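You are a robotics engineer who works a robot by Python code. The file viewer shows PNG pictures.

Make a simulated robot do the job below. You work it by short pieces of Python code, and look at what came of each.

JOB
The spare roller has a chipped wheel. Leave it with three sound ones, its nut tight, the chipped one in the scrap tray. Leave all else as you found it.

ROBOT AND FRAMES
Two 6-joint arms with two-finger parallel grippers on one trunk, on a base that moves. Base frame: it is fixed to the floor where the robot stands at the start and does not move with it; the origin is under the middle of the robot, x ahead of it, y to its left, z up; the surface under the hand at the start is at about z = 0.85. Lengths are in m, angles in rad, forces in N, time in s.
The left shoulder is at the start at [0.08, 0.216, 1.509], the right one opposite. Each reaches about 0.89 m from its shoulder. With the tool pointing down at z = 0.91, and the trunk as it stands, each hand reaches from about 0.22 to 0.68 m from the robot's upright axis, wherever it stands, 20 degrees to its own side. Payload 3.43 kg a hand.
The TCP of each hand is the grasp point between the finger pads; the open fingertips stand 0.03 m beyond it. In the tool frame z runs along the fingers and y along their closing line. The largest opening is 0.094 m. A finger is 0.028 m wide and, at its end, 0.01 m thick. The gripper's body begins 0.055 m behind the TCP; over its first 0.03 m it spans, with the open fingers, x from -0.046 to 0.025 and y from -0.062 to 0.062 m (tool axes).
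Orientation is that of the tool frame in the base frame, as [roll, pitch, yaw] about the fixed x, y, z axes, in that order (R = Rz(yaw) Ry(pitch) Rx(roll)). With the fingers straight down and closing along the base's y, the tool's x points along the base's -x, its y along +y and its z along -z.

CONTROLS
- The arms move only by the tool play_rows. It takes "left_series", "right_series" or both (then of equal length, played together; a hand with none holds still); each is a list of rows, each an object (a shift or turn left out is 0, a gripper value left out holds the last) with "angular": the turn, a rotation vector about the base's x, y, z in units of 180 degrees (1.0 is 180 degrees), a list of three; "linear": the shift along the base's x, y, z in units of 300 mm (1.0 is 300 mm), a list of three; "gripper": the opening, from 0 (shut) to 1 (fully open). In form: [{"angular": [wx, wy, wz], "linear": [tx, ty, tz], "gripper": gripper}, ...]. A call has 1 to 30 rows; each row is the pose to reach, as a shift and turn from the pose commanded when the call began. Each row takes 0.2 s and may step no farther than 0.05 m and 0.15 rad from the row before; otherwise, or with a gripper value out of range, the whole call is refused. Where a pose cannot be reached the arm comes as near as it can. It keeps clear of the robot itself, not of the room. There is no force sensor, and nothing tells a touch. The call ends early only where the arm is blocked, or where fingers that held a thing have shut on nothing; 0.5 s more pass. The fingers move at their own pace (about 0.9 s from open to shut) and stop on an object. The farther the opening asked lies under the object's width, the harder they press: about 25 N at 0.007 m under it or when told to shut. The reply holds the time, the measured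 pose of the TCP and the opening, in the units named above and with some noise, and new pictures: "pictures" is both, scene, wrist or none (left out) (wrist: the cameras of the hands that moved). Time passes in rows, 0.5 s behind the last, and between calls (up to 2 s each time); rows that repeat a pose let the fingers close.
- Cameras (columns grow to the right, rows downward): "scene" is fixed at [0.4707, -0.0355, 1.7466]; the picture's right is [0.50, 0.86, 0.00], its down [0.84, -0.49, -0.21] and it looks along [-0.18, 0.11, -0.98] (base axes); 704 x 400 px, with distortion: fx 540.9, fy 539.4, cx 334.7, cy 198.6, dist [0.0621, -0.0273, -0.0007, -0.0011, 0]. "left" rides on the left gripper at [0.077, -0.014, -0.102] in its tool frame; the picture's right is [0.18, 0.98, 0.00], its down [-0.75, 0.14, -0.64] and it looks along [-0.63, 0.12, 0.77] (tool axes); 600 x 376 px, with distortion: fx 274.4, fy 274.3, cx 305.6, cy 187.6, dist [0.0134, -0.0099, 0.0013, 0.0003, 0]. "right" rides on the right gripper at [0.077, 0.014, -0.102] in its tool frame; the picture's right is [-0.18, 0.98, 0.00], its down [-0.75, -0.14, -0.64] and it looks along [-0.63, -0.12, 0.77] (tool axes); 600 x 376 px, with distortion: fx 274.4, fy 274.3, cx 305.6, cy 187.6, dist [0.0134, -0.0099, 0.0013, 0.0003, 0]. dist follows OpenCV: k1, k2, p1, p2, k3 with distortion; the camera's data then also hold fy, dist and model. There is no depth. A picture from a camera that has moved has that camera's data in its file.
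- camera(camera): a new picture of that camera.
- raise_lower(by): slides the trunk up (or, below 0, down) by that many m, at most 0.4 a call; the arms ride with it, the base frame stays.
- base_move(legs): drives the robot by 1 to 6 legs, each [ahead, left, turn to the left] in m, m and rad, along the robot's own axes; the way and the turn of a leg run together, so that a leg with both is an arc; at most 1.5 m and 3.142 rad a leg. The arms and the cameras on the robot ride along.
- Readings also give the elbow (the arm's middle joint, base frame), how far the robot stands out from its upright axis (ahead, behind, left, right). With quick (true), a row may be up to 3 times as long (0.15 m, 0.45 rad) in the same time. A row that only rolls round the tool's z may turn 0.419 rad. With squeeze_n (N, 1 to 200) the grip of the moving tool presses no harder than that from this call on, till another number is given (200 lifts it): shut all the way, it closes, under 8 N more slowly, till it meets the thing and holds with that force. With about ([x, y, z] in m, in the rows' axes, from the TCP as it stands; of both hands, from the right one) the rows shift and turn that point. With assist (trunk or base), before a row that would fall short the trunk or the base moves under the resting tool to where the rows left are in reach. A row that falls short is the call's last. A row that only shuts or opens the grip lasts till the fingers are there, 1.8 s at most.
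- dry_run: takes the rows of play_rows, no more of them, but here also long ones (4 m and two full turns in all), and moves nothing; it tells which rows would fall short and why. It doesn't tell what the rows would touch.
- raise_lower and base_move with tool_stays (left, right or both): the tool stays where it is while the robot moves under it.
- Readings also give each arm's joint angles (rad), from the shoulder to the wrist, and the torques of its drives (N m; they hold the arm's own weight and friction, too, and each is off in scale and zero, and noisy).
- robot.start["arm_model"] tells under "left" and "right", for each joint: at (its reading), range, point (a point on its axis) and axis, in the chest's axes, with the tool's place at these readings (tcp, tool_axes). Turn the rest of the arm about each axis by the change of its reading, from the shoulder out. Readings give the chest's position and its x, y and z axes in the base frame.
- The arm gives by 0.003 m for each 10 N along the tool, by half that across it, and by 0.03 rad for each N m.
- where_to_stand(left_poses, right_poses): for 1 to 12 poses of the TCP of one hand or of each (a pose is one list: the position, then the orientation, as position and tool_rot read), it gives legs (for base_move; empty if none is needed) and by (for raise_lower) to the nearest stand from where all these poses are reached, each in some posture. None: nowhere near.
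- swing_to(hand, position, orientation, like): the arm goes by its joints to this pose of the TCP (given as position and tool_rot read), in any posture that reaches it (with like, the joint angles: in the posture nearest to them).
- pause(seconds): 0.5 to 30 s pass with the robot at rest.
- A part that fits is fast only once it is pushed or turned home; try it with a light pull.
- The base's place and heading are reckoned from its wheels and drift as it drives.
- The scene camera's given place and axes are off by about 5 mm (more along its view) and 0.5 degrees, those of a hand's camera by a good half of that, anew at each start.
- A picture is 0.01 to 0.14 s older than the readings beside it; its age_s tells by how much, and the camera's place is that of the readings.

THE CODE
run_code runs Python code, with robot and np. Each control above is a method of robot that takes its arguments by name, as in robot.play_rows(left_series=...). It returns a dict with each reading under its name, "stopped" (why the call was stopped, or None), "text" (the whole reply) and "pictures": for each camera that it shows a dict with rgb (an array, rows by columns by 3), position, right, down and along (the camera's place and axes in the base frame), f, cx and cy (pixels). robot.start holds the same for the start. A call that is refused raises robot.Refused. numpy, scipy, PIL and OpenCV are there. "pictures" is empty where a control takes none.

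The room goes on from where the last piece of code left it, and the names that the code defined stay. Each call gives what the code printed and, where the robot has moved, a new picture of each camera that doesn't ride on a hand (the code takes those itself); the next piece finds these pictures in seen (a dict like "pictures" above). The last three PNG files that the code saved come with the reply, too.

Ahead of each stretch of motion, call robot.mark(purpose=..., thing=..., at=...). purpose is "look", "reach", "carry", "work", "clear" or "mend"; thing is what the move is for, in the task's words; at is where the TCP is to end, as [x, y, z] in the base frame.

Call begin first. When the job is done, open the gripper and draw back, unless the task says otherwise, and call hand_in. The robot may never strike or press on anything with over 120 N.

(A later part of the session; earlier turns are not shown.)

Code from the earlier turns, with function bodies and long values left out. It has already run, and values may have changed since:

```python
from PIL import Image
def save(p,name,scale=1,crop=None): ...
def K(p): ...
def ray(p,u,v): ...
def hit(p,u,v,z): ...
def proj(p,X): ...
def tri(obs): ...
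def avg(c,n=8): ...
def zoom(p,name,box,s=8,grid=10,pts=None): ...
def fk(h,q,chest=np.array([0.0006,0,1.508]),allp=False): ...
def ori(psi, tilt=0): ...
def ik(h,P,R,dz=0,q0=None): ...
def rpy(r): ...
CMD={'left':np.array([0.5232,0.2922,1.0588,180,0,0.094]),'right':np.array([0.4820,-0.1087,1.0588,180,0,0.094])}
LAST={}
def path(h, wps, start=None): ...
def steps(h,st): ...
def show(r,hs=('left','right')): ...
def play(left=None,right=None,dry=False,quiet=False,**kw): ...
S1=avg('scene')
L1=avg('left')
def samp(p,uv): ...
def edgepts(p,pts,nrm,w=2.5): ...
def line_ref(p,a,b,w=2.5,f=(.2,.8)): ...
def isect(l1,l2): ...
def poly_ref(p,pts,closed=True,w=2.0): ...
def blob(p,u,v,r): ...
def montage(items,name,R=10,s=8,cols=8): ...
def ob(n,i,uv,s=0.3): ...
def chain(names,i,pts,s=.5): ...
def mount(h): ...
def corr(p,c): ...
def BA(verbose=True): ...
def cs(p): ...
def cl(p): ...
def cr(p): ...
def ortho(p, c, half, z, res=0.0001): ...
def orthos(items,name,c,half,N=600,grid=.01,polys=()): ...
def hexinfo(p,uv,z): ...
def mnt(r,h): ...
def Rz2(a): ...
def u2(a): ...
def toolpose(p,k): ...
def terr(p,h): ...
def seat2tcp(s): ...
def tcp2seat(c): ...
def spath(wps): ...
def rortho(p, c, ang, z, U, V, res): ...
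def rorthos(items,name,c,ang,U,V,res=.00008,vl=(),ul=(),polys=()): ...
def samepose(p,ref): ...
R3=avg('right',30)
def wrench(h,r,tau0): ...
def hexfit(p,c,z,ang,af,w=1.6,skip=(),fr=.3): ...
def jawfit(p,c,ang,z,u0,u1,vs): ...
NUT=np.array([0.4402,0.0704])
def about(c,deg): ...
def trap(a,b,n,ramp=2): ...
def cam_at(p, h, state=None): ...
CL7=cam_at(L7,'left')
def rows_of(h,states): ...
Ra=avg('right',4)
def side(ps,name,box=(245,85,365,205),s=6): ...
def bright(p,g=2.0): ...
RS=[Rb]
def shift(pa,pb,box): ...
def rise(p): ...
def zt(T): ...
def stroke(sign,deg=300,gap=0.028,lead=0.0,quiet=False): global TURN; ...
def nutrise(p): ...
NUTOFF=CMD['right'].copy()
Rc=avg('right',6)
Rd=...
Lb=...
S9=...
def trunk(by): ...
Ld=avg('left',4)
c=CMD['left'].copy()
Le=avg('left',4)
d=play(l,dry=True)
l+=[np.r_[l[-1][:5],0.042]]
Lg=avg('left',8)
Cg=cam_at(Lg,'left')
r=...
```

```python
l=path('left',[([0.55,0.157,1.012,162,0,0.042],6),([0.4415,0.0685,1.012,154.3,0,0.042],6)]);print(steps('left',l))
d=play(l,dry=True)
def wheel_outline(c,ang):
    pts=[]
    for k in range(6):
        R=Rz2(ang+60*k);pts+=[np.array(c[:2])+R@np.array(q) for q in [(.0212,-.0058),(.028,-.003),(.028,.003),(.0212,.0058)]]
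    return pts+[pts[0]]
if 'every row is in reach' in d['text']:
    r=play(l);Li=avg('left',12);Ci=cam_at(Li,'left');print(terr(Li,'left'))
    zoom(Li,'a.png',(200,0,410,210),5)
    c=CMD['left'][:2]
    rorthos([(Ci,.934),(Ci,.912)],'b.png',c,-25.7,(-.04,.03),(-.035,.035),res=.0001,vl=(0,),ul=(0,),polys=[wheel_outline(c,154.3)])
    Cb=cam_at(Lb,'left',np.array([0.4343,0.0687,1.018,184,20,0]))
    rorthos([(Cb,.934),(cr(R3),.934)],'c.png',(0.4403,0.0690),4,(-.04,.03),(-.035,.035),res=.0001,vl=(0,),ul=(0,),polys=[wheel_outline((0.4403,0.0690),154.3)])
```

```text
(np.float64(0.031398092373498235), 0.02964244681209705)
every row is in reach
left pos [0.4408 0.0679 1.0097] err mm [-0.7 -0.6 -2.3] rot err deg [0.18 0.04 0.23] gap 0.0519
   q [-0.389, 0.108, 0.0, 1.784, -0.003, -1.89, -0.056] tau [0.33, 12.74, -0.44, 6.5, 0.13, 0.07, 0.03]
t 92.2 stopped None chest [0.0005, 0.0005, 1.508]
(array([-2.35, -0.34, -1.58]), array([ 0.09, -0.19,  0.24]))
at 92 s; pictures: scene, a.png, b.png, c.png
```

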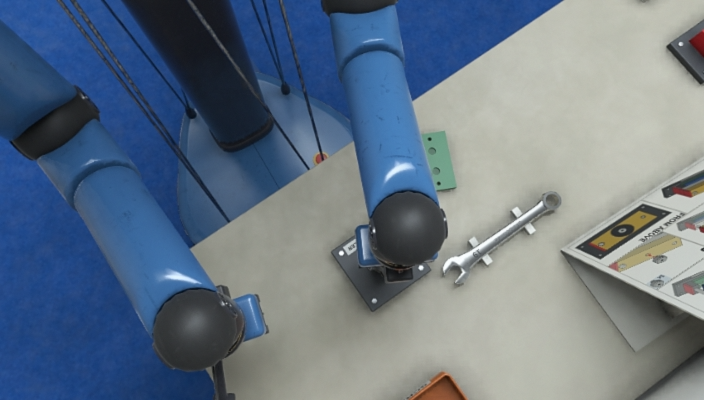

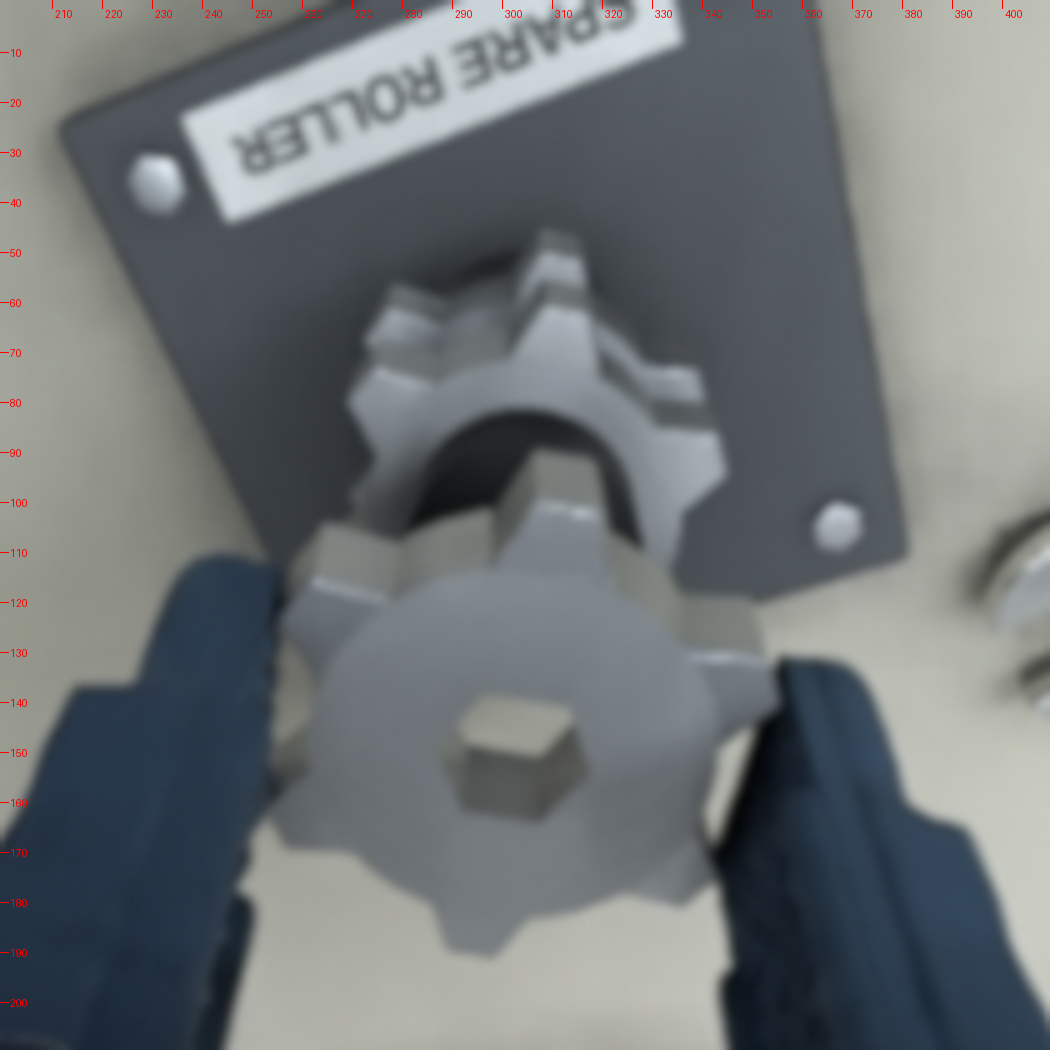

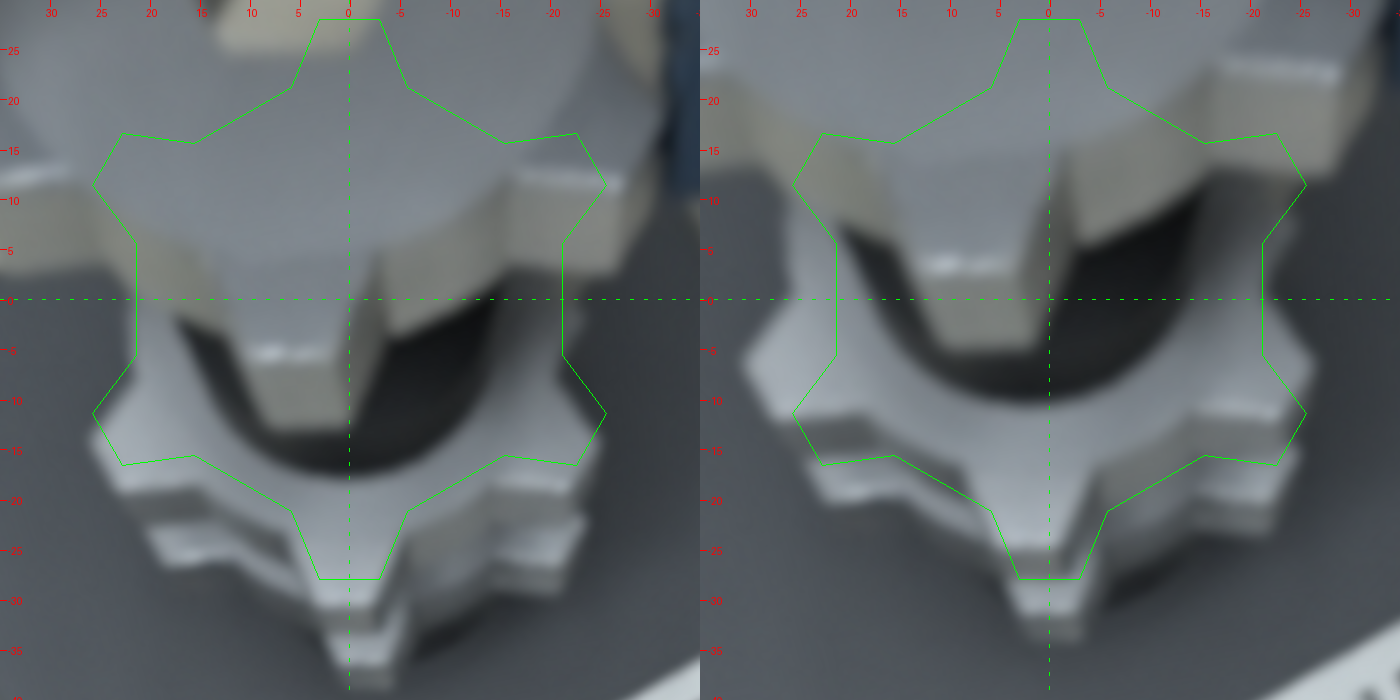

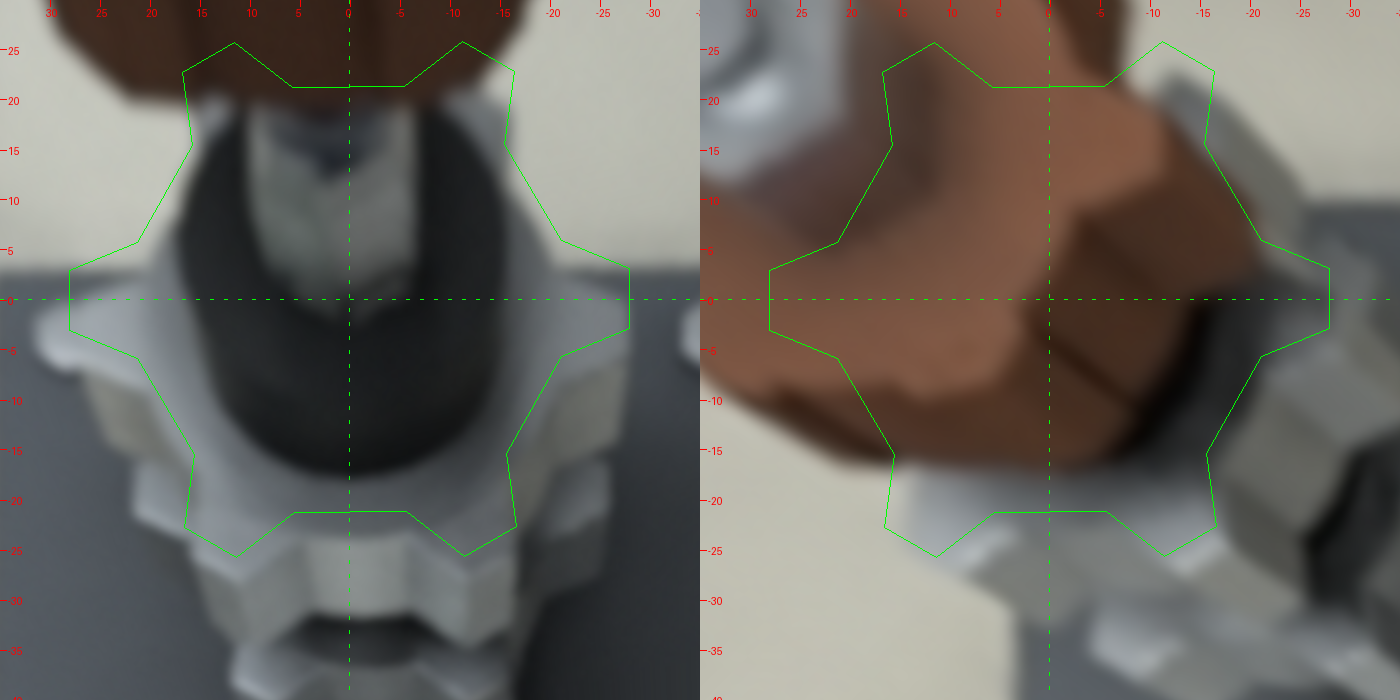

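```python
a=hit(Ci,*blob(Li,231,36.3,5.5),.8647);b=hit(Ci,*blob(Li,367,105,4.7),.8647);m=(a+b)/2;print(a,b,m,np.linalg.norm(a-b))
if np.linalg.norm(m[:2]-[.44,.0697])<.0013:
    l=path('left',[([0.4400,0.0697,1.007,154.3,0,0.042],2),([0.4400,0.0697,0.992,154.3,0,0.042],4)])
    r=play(l);Lj=avg('left',12);Cj=cam_at(Lj,'left');print(terr(Lj,'left'))
    c=CMD['left'][:2]
    rorthos([(Cj,.932),(Cj,.992-.0208)],'b.png',c,-25.7,(-.04,.03),(-.035,.035),res=.0001,vl=(0,),ul=(0,),polys=[wheel_outline(c,154.3)])
```

```text
[0.3971 0.0193 0.8647] [0.4841 0.1196 0.8647] [0.4406 0.0695 0.8647] 0.13273870740672764
left pos [0.4393 0.0698 0.9922] err mm [-0.7  0.1  0.2] rot err deg [0.13 0.06 0.23] gap 0.0519
   q [-0.389, 0.094, 0.0, 1.74, -0.003, -1.834, -0.056] tau [-0.17, 12.06, -0.17, 6.96, 0.07, 0.24, 0.11]
t 93.8 stopped None chest [0.0006, 0.0005, 1.508]
(array([-2.69, -0.55, -0.46]), array([ 0.07, -0.12,  0.17]))
at 94 s; pictures: scene, b.png
```

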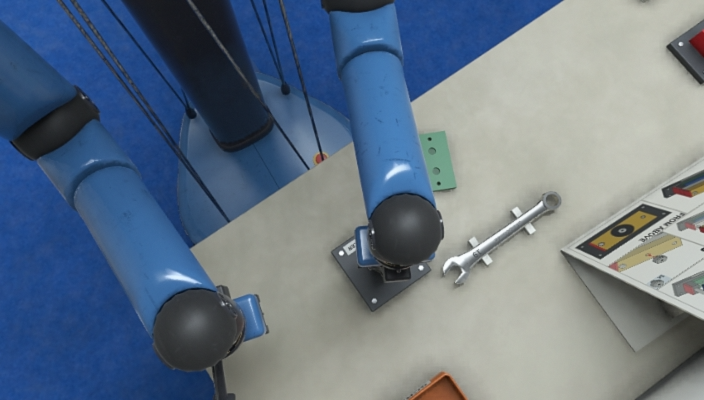

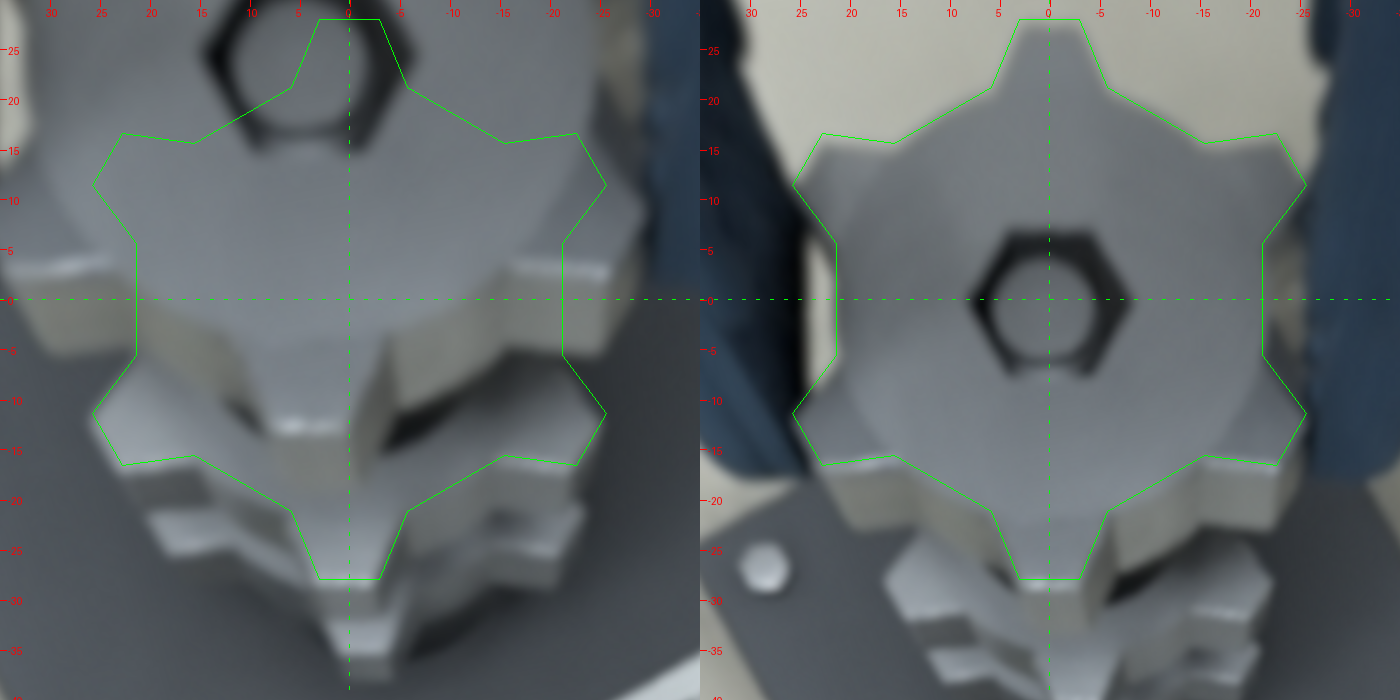

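```python
c=CMD['left'][:2]+0.00055*u2(64.3)
r=play(path('left',[([c[0],c[1],0.9905,154.3,0,0.042],1),([c[0],c[1],0.984,154.3,0,0.042],3)]))
if r['left_position'][2]<0.9858 and r['left_joint torques'][1]>10 and r['left_joint torques'][3]>5:
    r=play(path('left',[([c[0],c[1],0.9762,154.3,0,0.042],3)]))
Lk=avg('left',12);Ck=cam_at(Lk,'left');print(terr(Lk,'left'))
rorthos([(Ck,.932),(Ck,CMD['left'][2]-.0208)],'b.png',c,-25.7,(-.04,.03),(-.035,.035),res=.0001,vl=(0,),ul=(0,),polys=[wheel_outline(c,154.3)])
```

```text
left pos [0.4387 0.0696 0.9831] err mm [-1.5 -0.6 -0.9] rot err deg [ 0.06 -0.35  0.17] gap 0.0519
   q [-0.389, 0.089, 0.0, 1.721, -0.003, -1.806, -0.058] tau [-0.41, 10.43, -0.09, 6.51, 0.07, -0.21, 0.12]
t 94.9 stopped None chest [0.001, 0.0005, 1.508]
left pos [0.44   0.0708 0.977 ] err mm [-0.2  0.6  0.8] rot err deg [ 0.06 -0.22  0.17] gap 0.0519
   q [-0.386, 0.089, 0.0, 1.698, -0.002, -1.784, -0.061] tau [-0.39, 10.74, -0.36, 6.53, -0.21, -0.31, 0.17]
t 95.8 stopped None chest [0.0006, 0.0002, 1.508]
(array([-1.47,  0.85, -1.09]), array([ 0.09, -0.1 ,  0.16]))
at 96 s; pictures: scene, b.png
```

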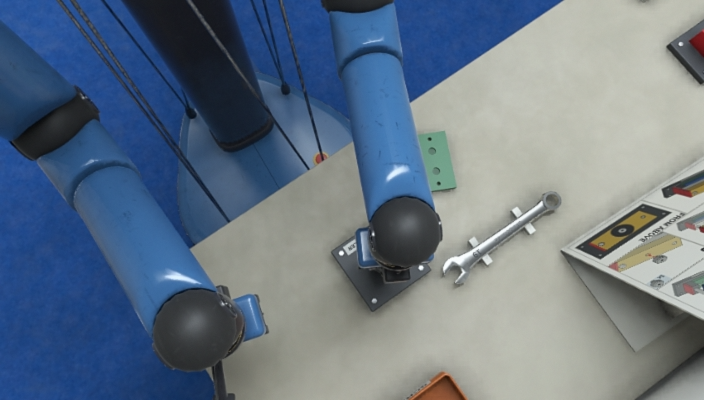

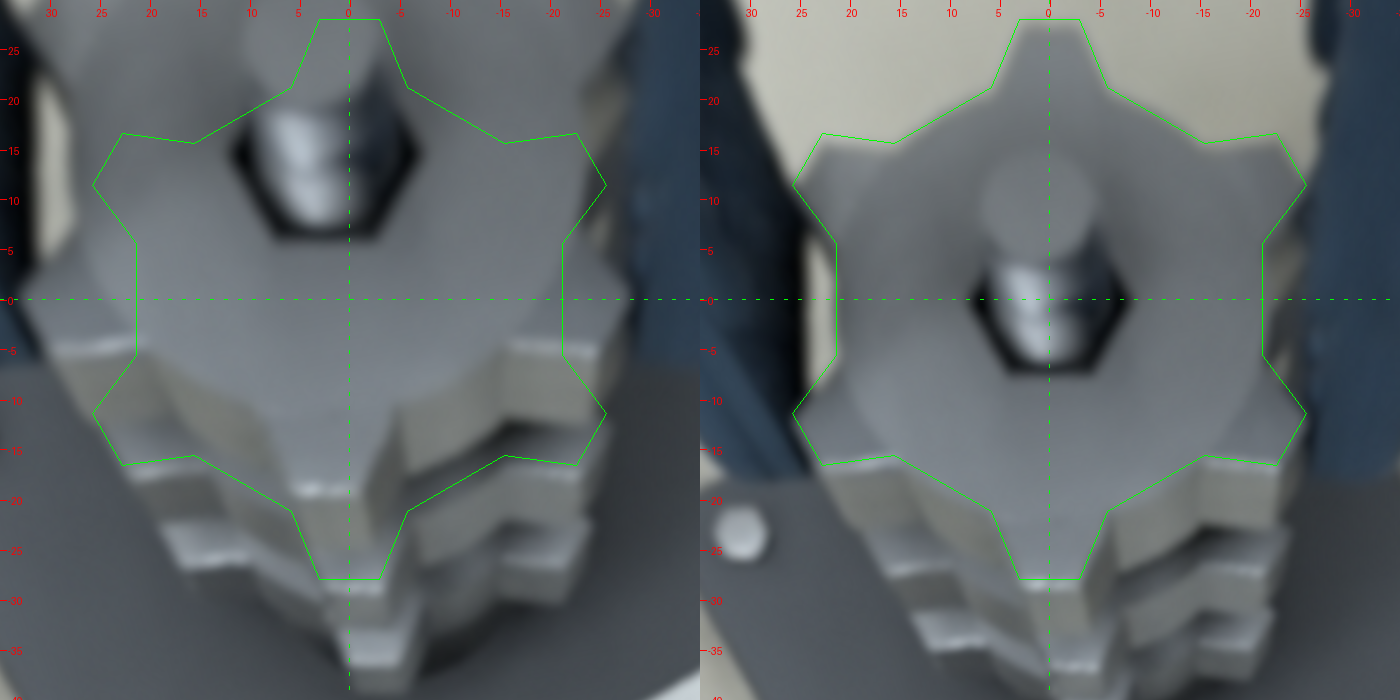

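```python
robot.mark(purpose='clear',thing='sound wheel',at=[0.504,0.2825,0.95])
c=CMD['left'].copy();c[5]=0.066
l=[c]+path('left',[([None,None,1.014,154.3,0,0.066],4),([0.474,0.18,1.012,124,0,0.058],6),([0.504,0.2825,0.95,94.3,0,0.05],6)],start=c);print(steps('left',l))
r=play(l);Ll=avg('left',12);Cl=cam_at(Ll,'left');S11=avg('scene',12)
rr=path('right',[([0.434,0.0,1.024,373,0,0.01],6),([0.4399,0.0698,1.009,382.8,0,0.01],5)]);print(steps('right',rr))
d=play(right=rr,dry=True)
if 'every row is in reach' in d['text']:
    robot.mark(purpose='carry',thing='nut',at=[0.44,0.07,0.994])
    r=play(right=rr);Re=avg('right',12);Ce=cam_at(Re,'right');print(terr(Re,'right'))
    c=CMD['right'][:2]
    Cc=cam_at(Rc,'right',NUTOFF+[0,0,.005,0,0,0])
    rorthos([(Ce,.9562),(Cc,.9562)],'b.png',c,202.8,(-.04,.03),(-.035,.035),res=.0001,vl=(0,),ul=(0,),polys=[wheel_outline(c,154.3)])
    side([Rd,Re],'a.png',(245,60,365,190),7)
```

```text
(np.float64(0.027495312025128404), 0.1151929426658285)
left pos [0.5046 0.2827 0.9486] err mm [ 0.6  0.2 -1.4] rot err deg [-0.05 -0.04  0.24] gap 0.0497
   q [0.159, 0.204, 0.0, 1.463, 0.002, -1.667, -1.649] tau [-0.58, 14.04, -0.34, 5.89, -0.04, 0.27, 0.2]
t 100.3 stopped None chest [0.0003, 0.0005, 1.508]
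(np.float64(0.03613508890750151), 0.09865031205863506)
every row is in reach
right pos [0.4402 0.0711 1.0088] err mm [ 0.3  1.3 -0.2] rot err deg [-0.1   0.15  0.06] gap 0.0182
   q [-0.67, 0.302, 0.0, 1.515, 0.0, -1.817, -2.871] tau [0.43, 11.34, 2.08, 4.98, 0.1, 0.16, -0.11]
t 103.0 stopped None chest [0.0005, 0.0007, 1.508]
(array([ 2.  ,  1.  , -0.61]), array([-0.05, -0.02,  0.11]))
at 103 s; pictures: scene, b.png, a.png
```

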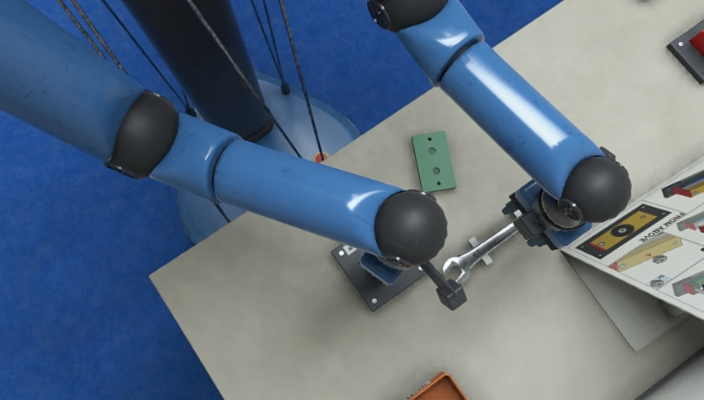

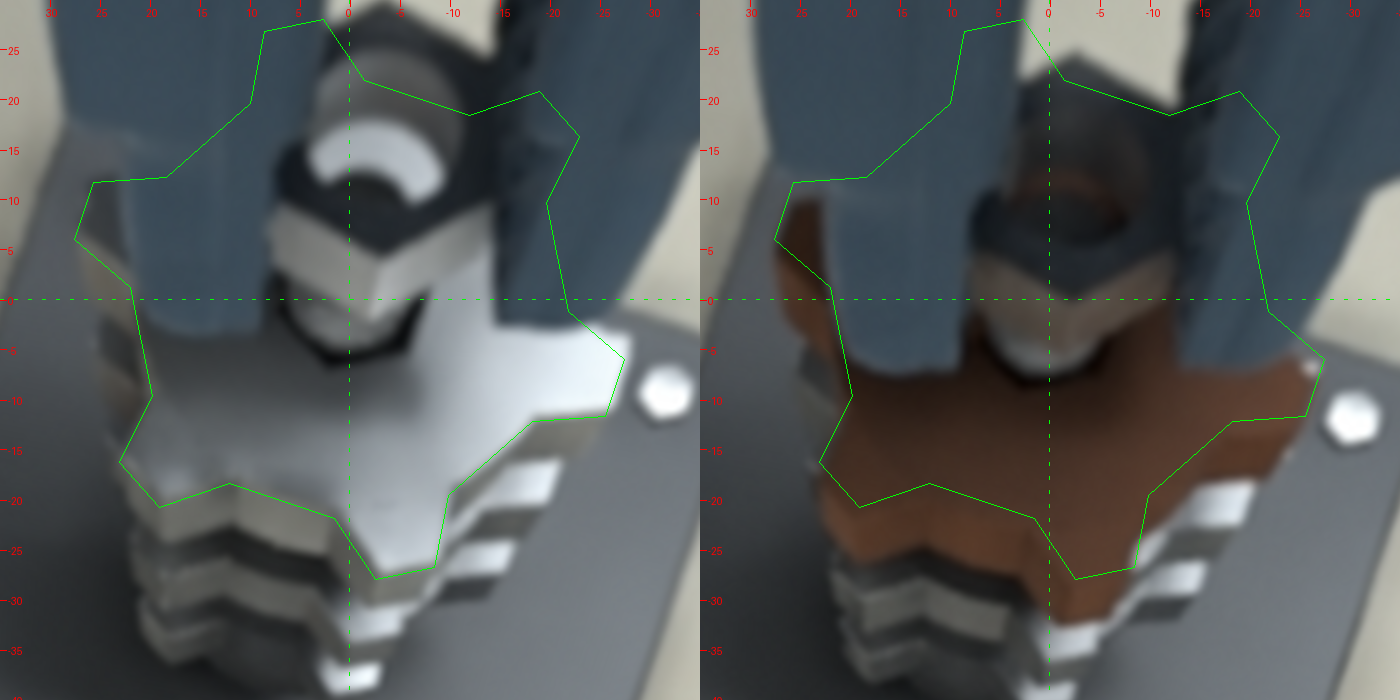

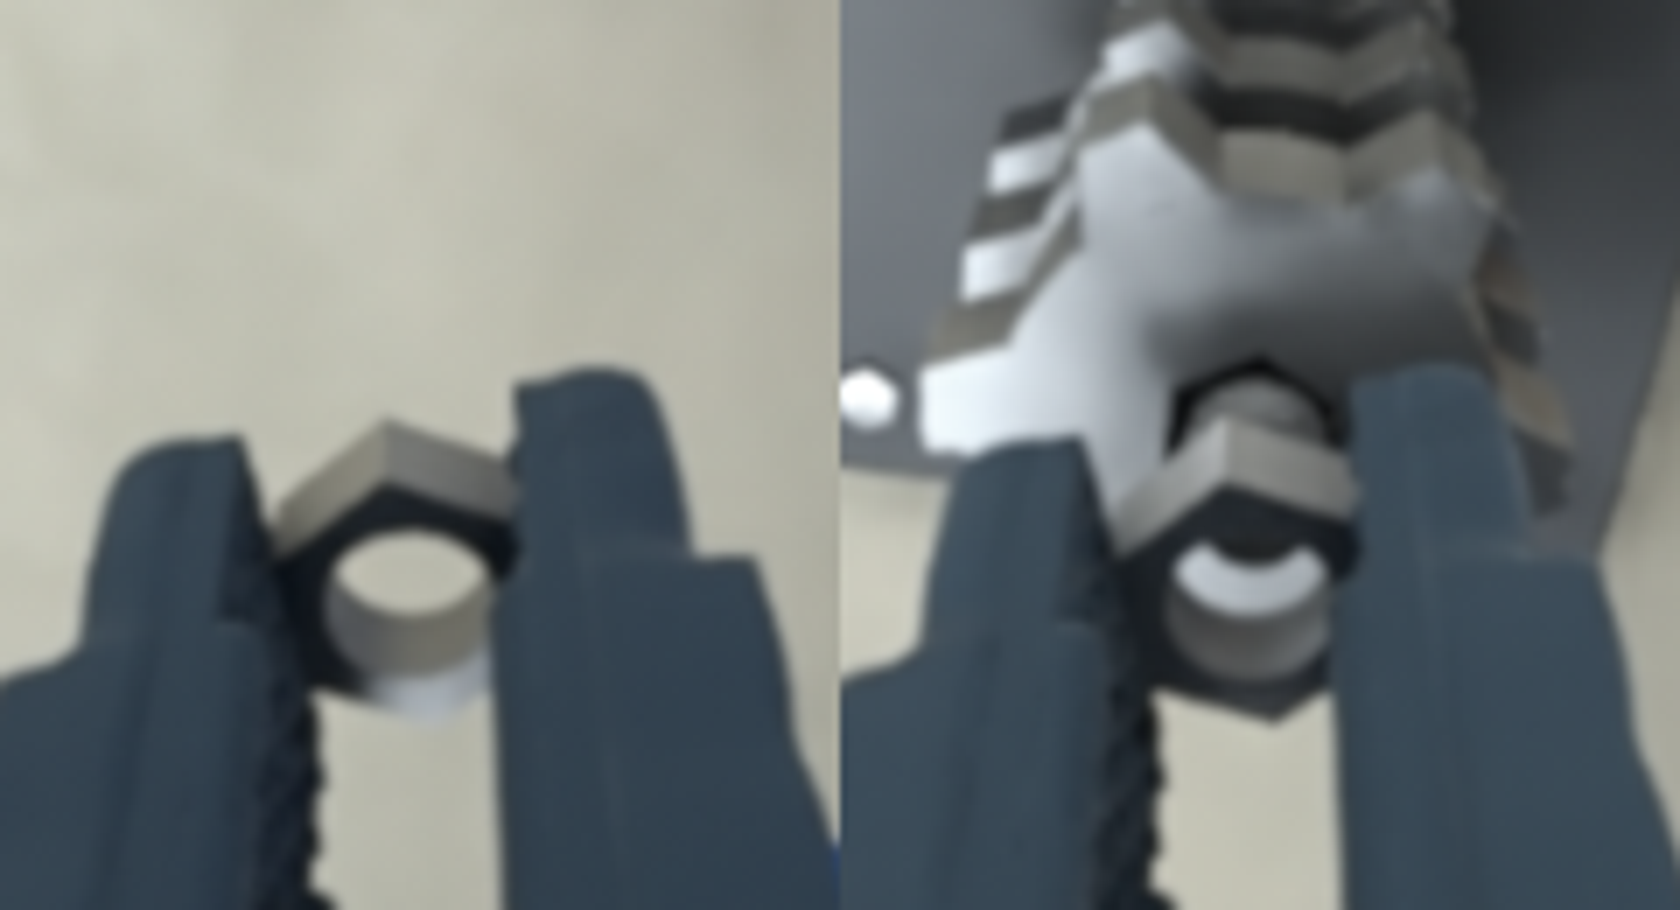

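```python
NR2=np.array([0.4399,0.0698])+0.0005*u2(202.8)
r=play(right=path('right',[([NR2[0],NR2[1],1.006,382.8,0,0.01],2),([NR2[0],NR2[1],0.9948,382.8,0,0.01],5)]))
Rf=avg('right',12);Cf2=cam_at(Rf,'right');print(terr(Rf,'right'))
side([bright(RS[-1],1.6),bright(Rf,1.6)],'a.png',(245,60,365,190),7)
rorthos([(Cf2,.9562)],'b.png',NR2,202.8,(-.04,.03),(-.035,.035),res=.0001,vl=(0,),ul=(0,),polys=[wheel_outline(NR2,154.3)])
```

```text
right pos [0.4397 0.0705 0.9948] err mm [0.3 0.9 0. ] rot err deg [-0.1   0.15  0.06] gap 0.0182
   q [-0.67, 0.297, 0.0, 1.48, 0.002, -1.778, -2.869] tau [-0.25, 11.91, 2.33, 4.0, -0.09, 0.64, -0.07]
t 104.6 stopped None chest [0.0002, 0.0005, 1.5076]
(array([ 1.7 ,  1.24, -0.  ]), array([-0.08,  0.13,  0.11]))
at 105 s; pictures: scene, a.png, b.png
```

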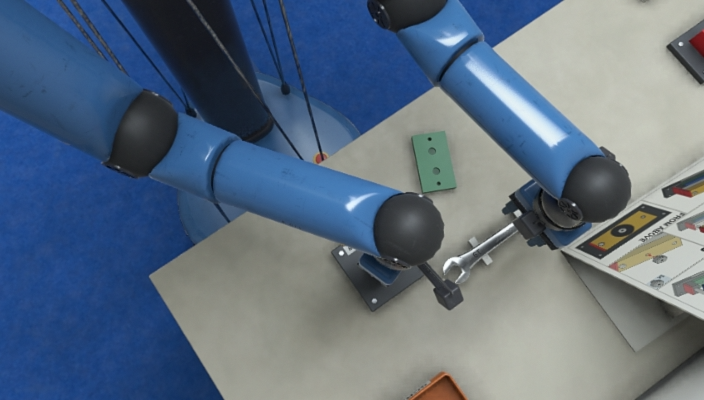

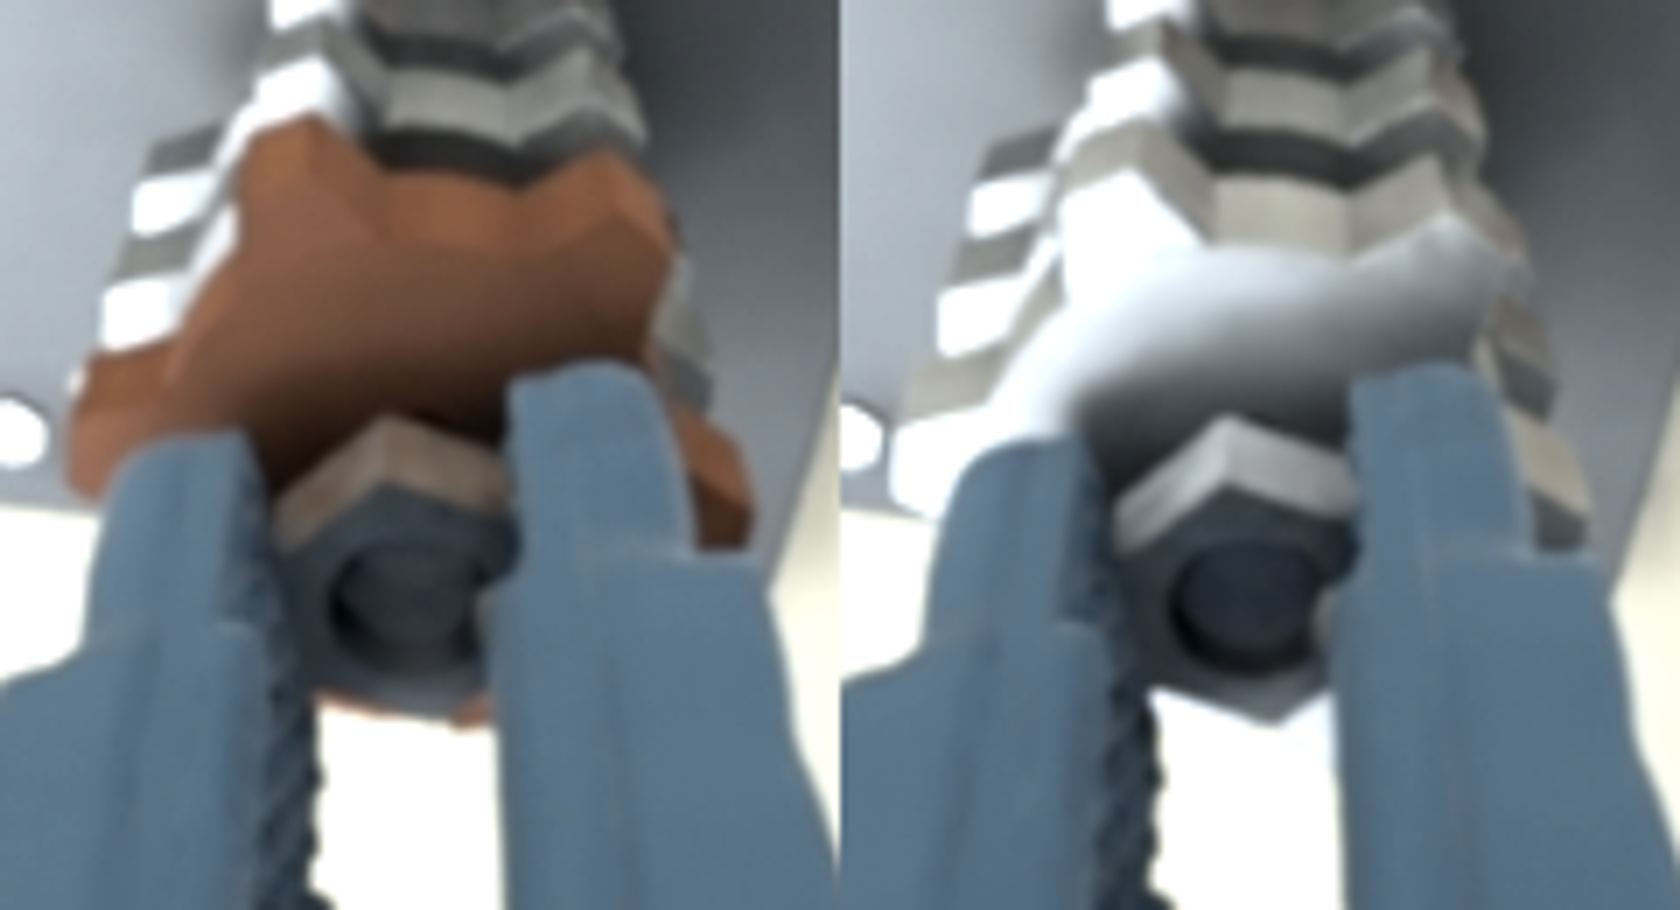

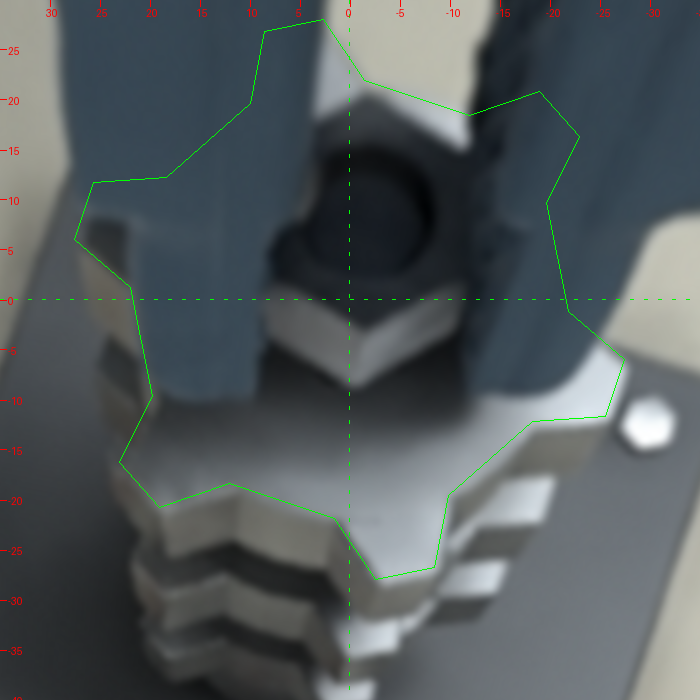

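```python
robot.mark(purpose='work',thing='nut',at=[float(NR2[0]),float(NR2[1]),0.989])
c=CMD['right'].copy();e=c.copy();e[3]-=330;e[2]-=0.0016+0.0008
r=play(right=trap(c,e,18,2))
Rg=avg('right',12);Cg2=cam_at(Rg,'right');print(terr(Rg,'right'))
side([bright(Ra,1.6),bright(Rg,1.6)],'a.png',(245,60,365,190),7)
```

```text
right pos [0.4401 0.0692 0.9929] err mm [ 0.7 -0.4  0.5] rot err deg [-0.1  -0.04 -0.37] gap 0.0182
   q [-0.67, 0.291, 0.0, 1.48, 0.0, -1.772, 2.897] tau [0.19, 9.46, 2.31, 3.91, -0.17, -0.03, -0.08]
t 108.6 stopped None chest [0.0005, 0.001, 1.5076]
(array([1.85, 1.61, 1.93]), array([-0.06, -0.12, -0.33]))
at 109 s; pictures: scene, a.png
```

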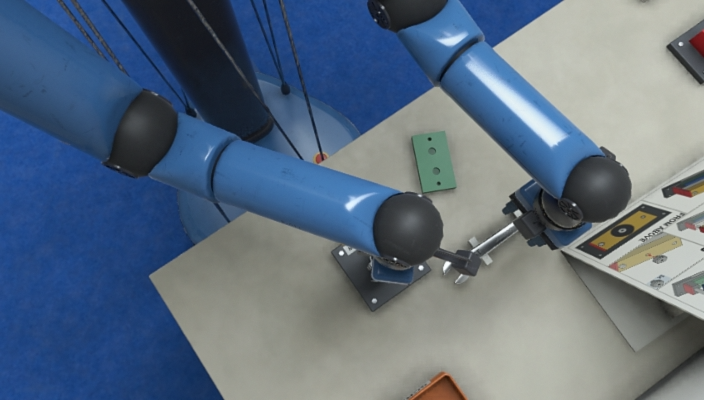

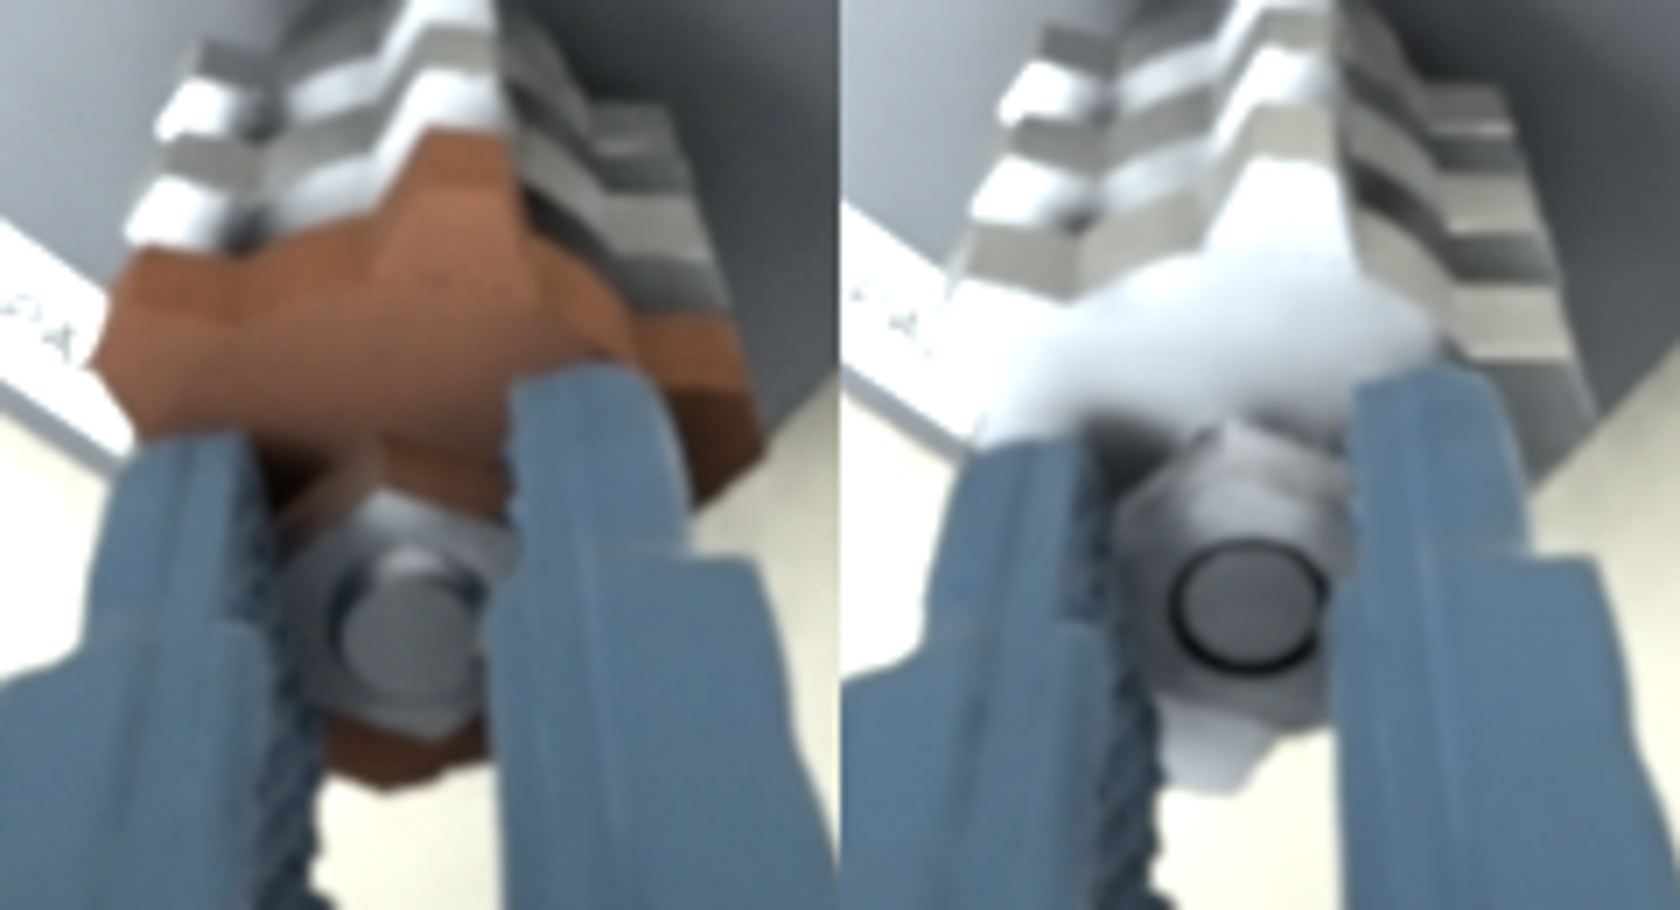

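```python
PITCH=0.00175
def stroke_in(back,deg,z=None):
    c=CMD['right'].copy();o=c.copy();o[5]=0.028;b=o.copy();b[3]+=back
    if z: b[2]=z
    g=b.copy();g[5]=0.010;e=g.copy();e[3]-=deg;e[2]-=PITCH*deg/360
    return play(right=[o]+trap(o,b,int(np.ceil(back/23.5))+1,1)+[g]+trap(g,e,int(np.ceil(deg/23.5))+1,1))
r=stroke_in(300,300,0.9922)
Rh=avg('right',12)
side([bright(Ra,1.4),bright(Rg,1.4),bright(Rh,1.4)],'a.png',(265,70,345,185),7)
```

```text
right pos [0.4401 0.0711 0.9924] err mm [0.7 1.5 1.7] rot err deg [ 0.08  0.2  -0.09] gap 0.0182
   q [-0.668, 0.293, 0.0, 1.471, 0.005, -1.766, 2.892] tau [0.34, 9.83, 2.29, 3.08, -0.36, -0.19, -0.07]
t 116.0 stopped None chest [0.0006, 0.0009, 1.5076]
at 116 s; pictures: scene, a.png
```

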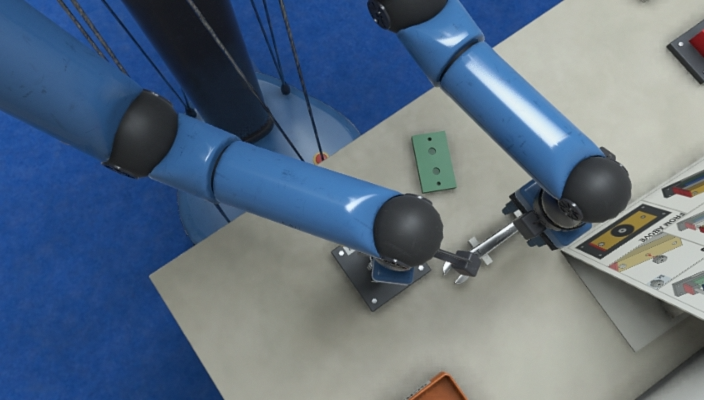

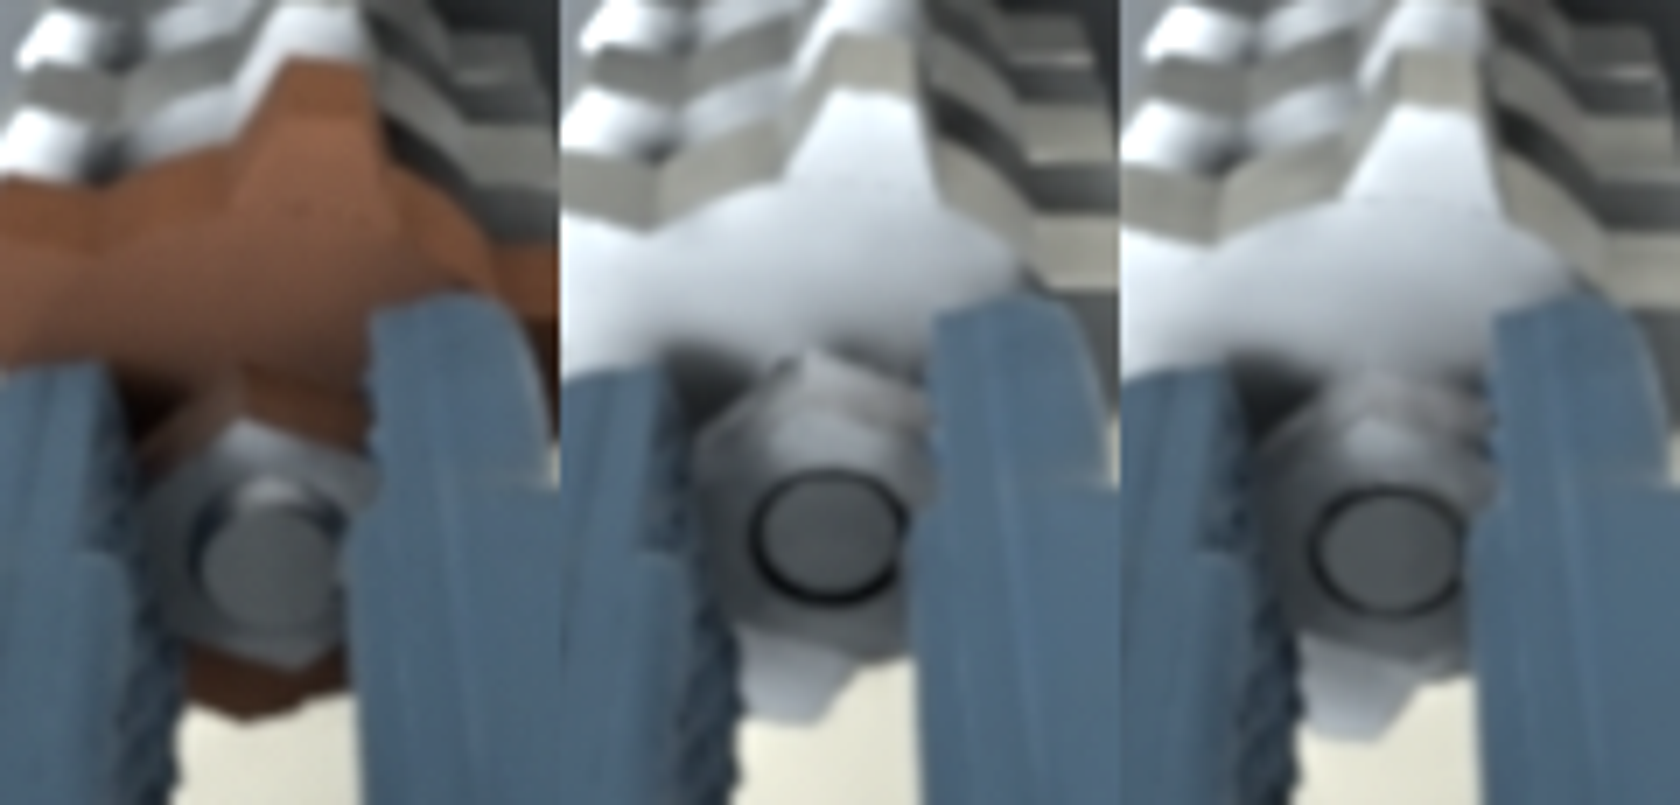

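```python
st=np.array([0,0,1.0,180,0,0.])
def nutview(ps,name):
    ims=[]
    for p in ps:
        a=rortho(cam_at(p,'right',st),(0,0),0,1-.0232,(-.02,.016),(-.011,.011),.0001).astype(float)
        a=np.clip(a/np.median(a[120:200,80:140])*110,0,255).astype(np.uint8);a[::50,:8]=[255,0,0];ims.append(a)
    a=np.hstack(ims);Image.fromarray(a).resize((a.shape[1]*2,a.shape[0]*2),Image.BICUBIC).save(name)
nutview([Ra,RS[0],RS[1],RS[2]],'a.png');nutview([Rh,Rg,Rf,RS[4]],'b.png')
```

```text
at 116 s; pictures: a.png, b.png
```

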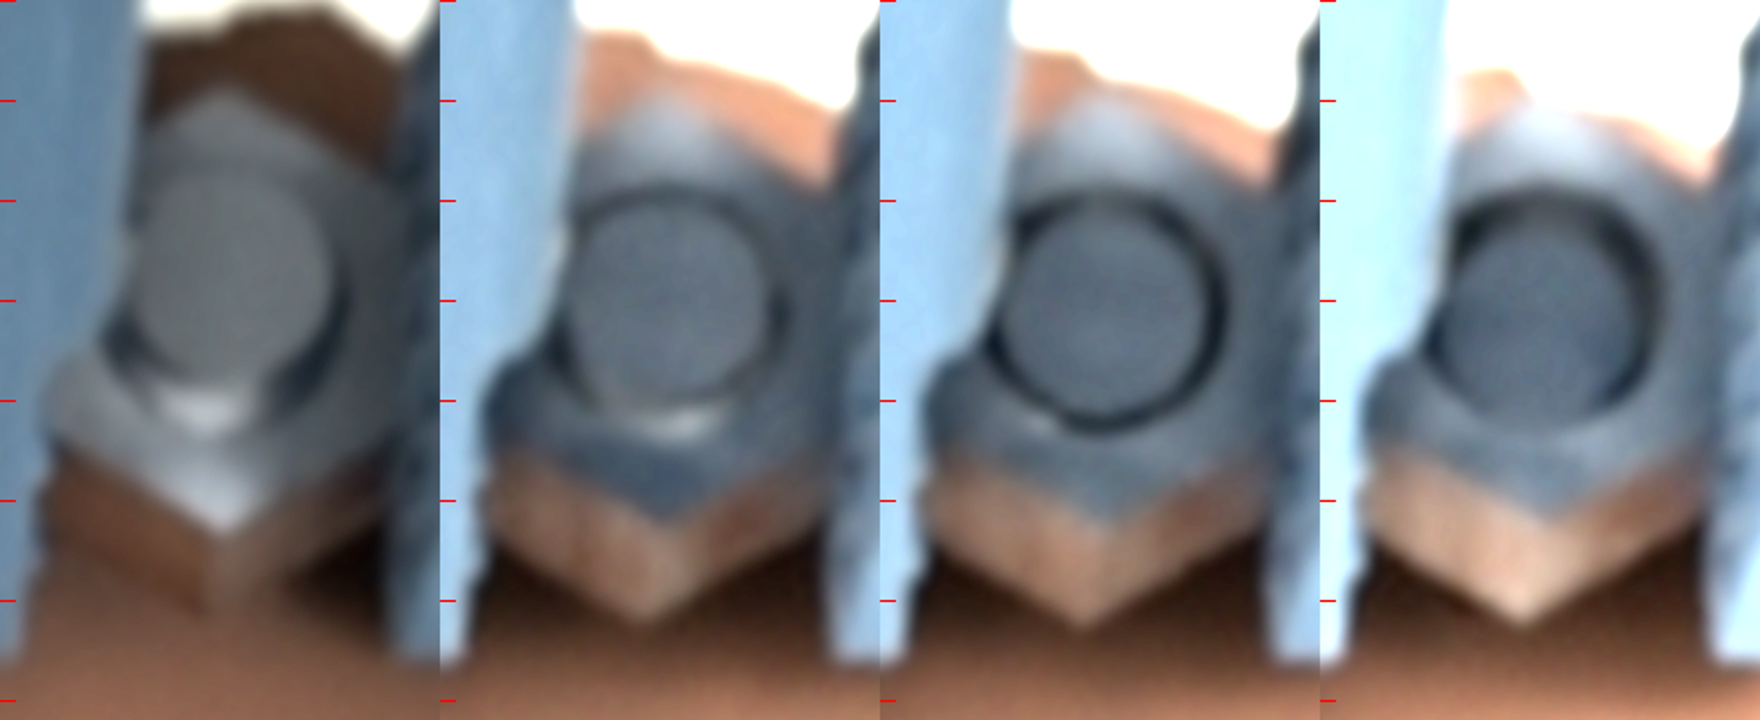

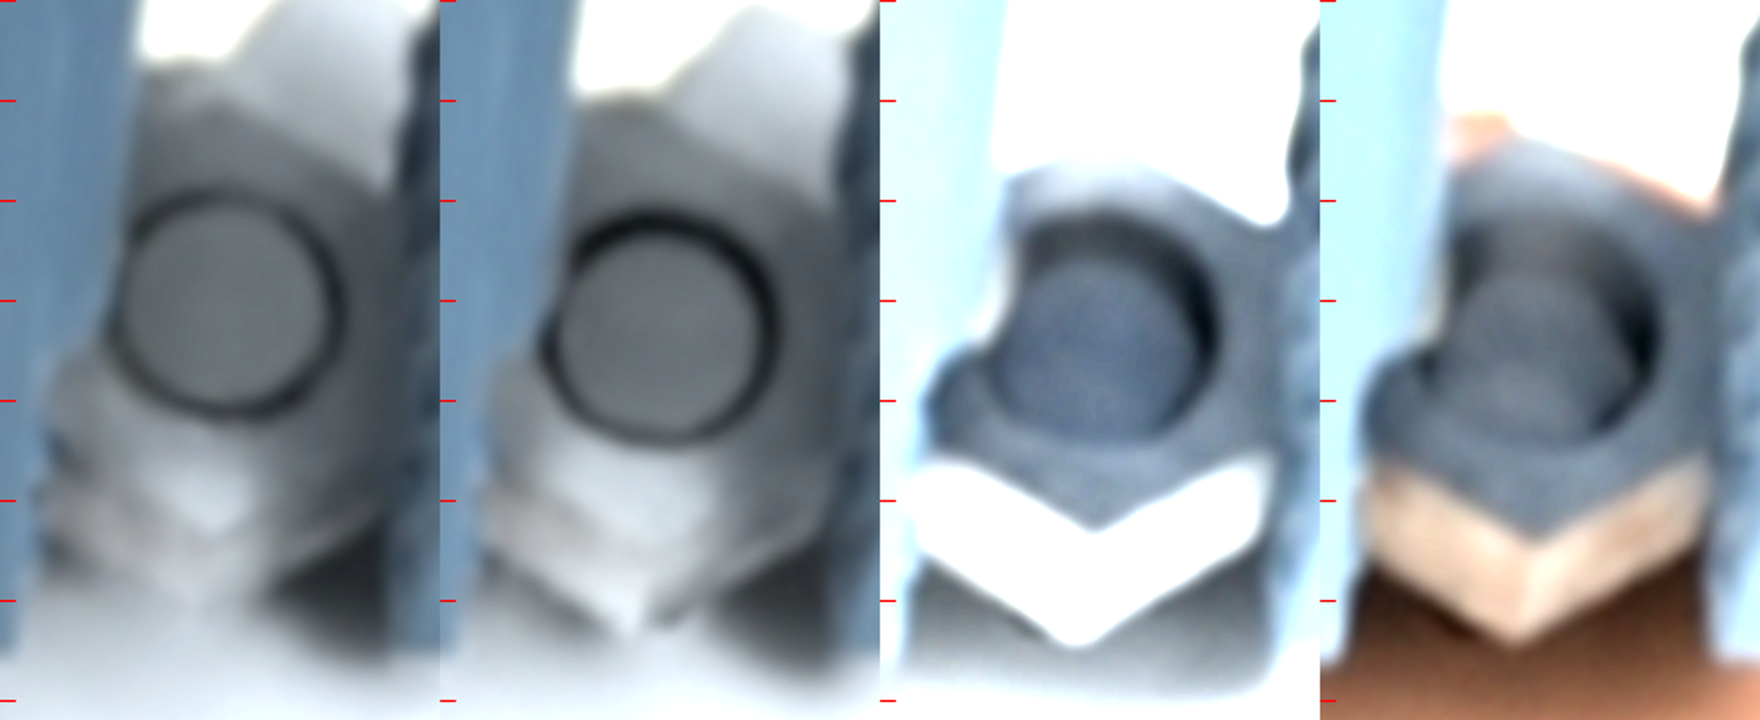

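```python
r=stroke_in(300,195,0.9912)
Ri=avg('right',12)
nutview([Ra,Rg,Rh,Ri],'a.png')
```

```text
right pos [0.4376 0.0695 0.9898] err mm [-1.8 -0.1 -0.5] rot err deg [-0.09  0.16 -0.01] gap 0.0182
   q [-0.67, 0.293, 0.0, 1.466, 0.002, -1.763, 1.061] tau [1.01, 12.24, 2.48, 4.28, -0.53, 0.25, -0.07]
t 122.6 stopped None chest [-0.0001, 0.001, 1.5076]
at 123 s; pictures: scene, a.png
```

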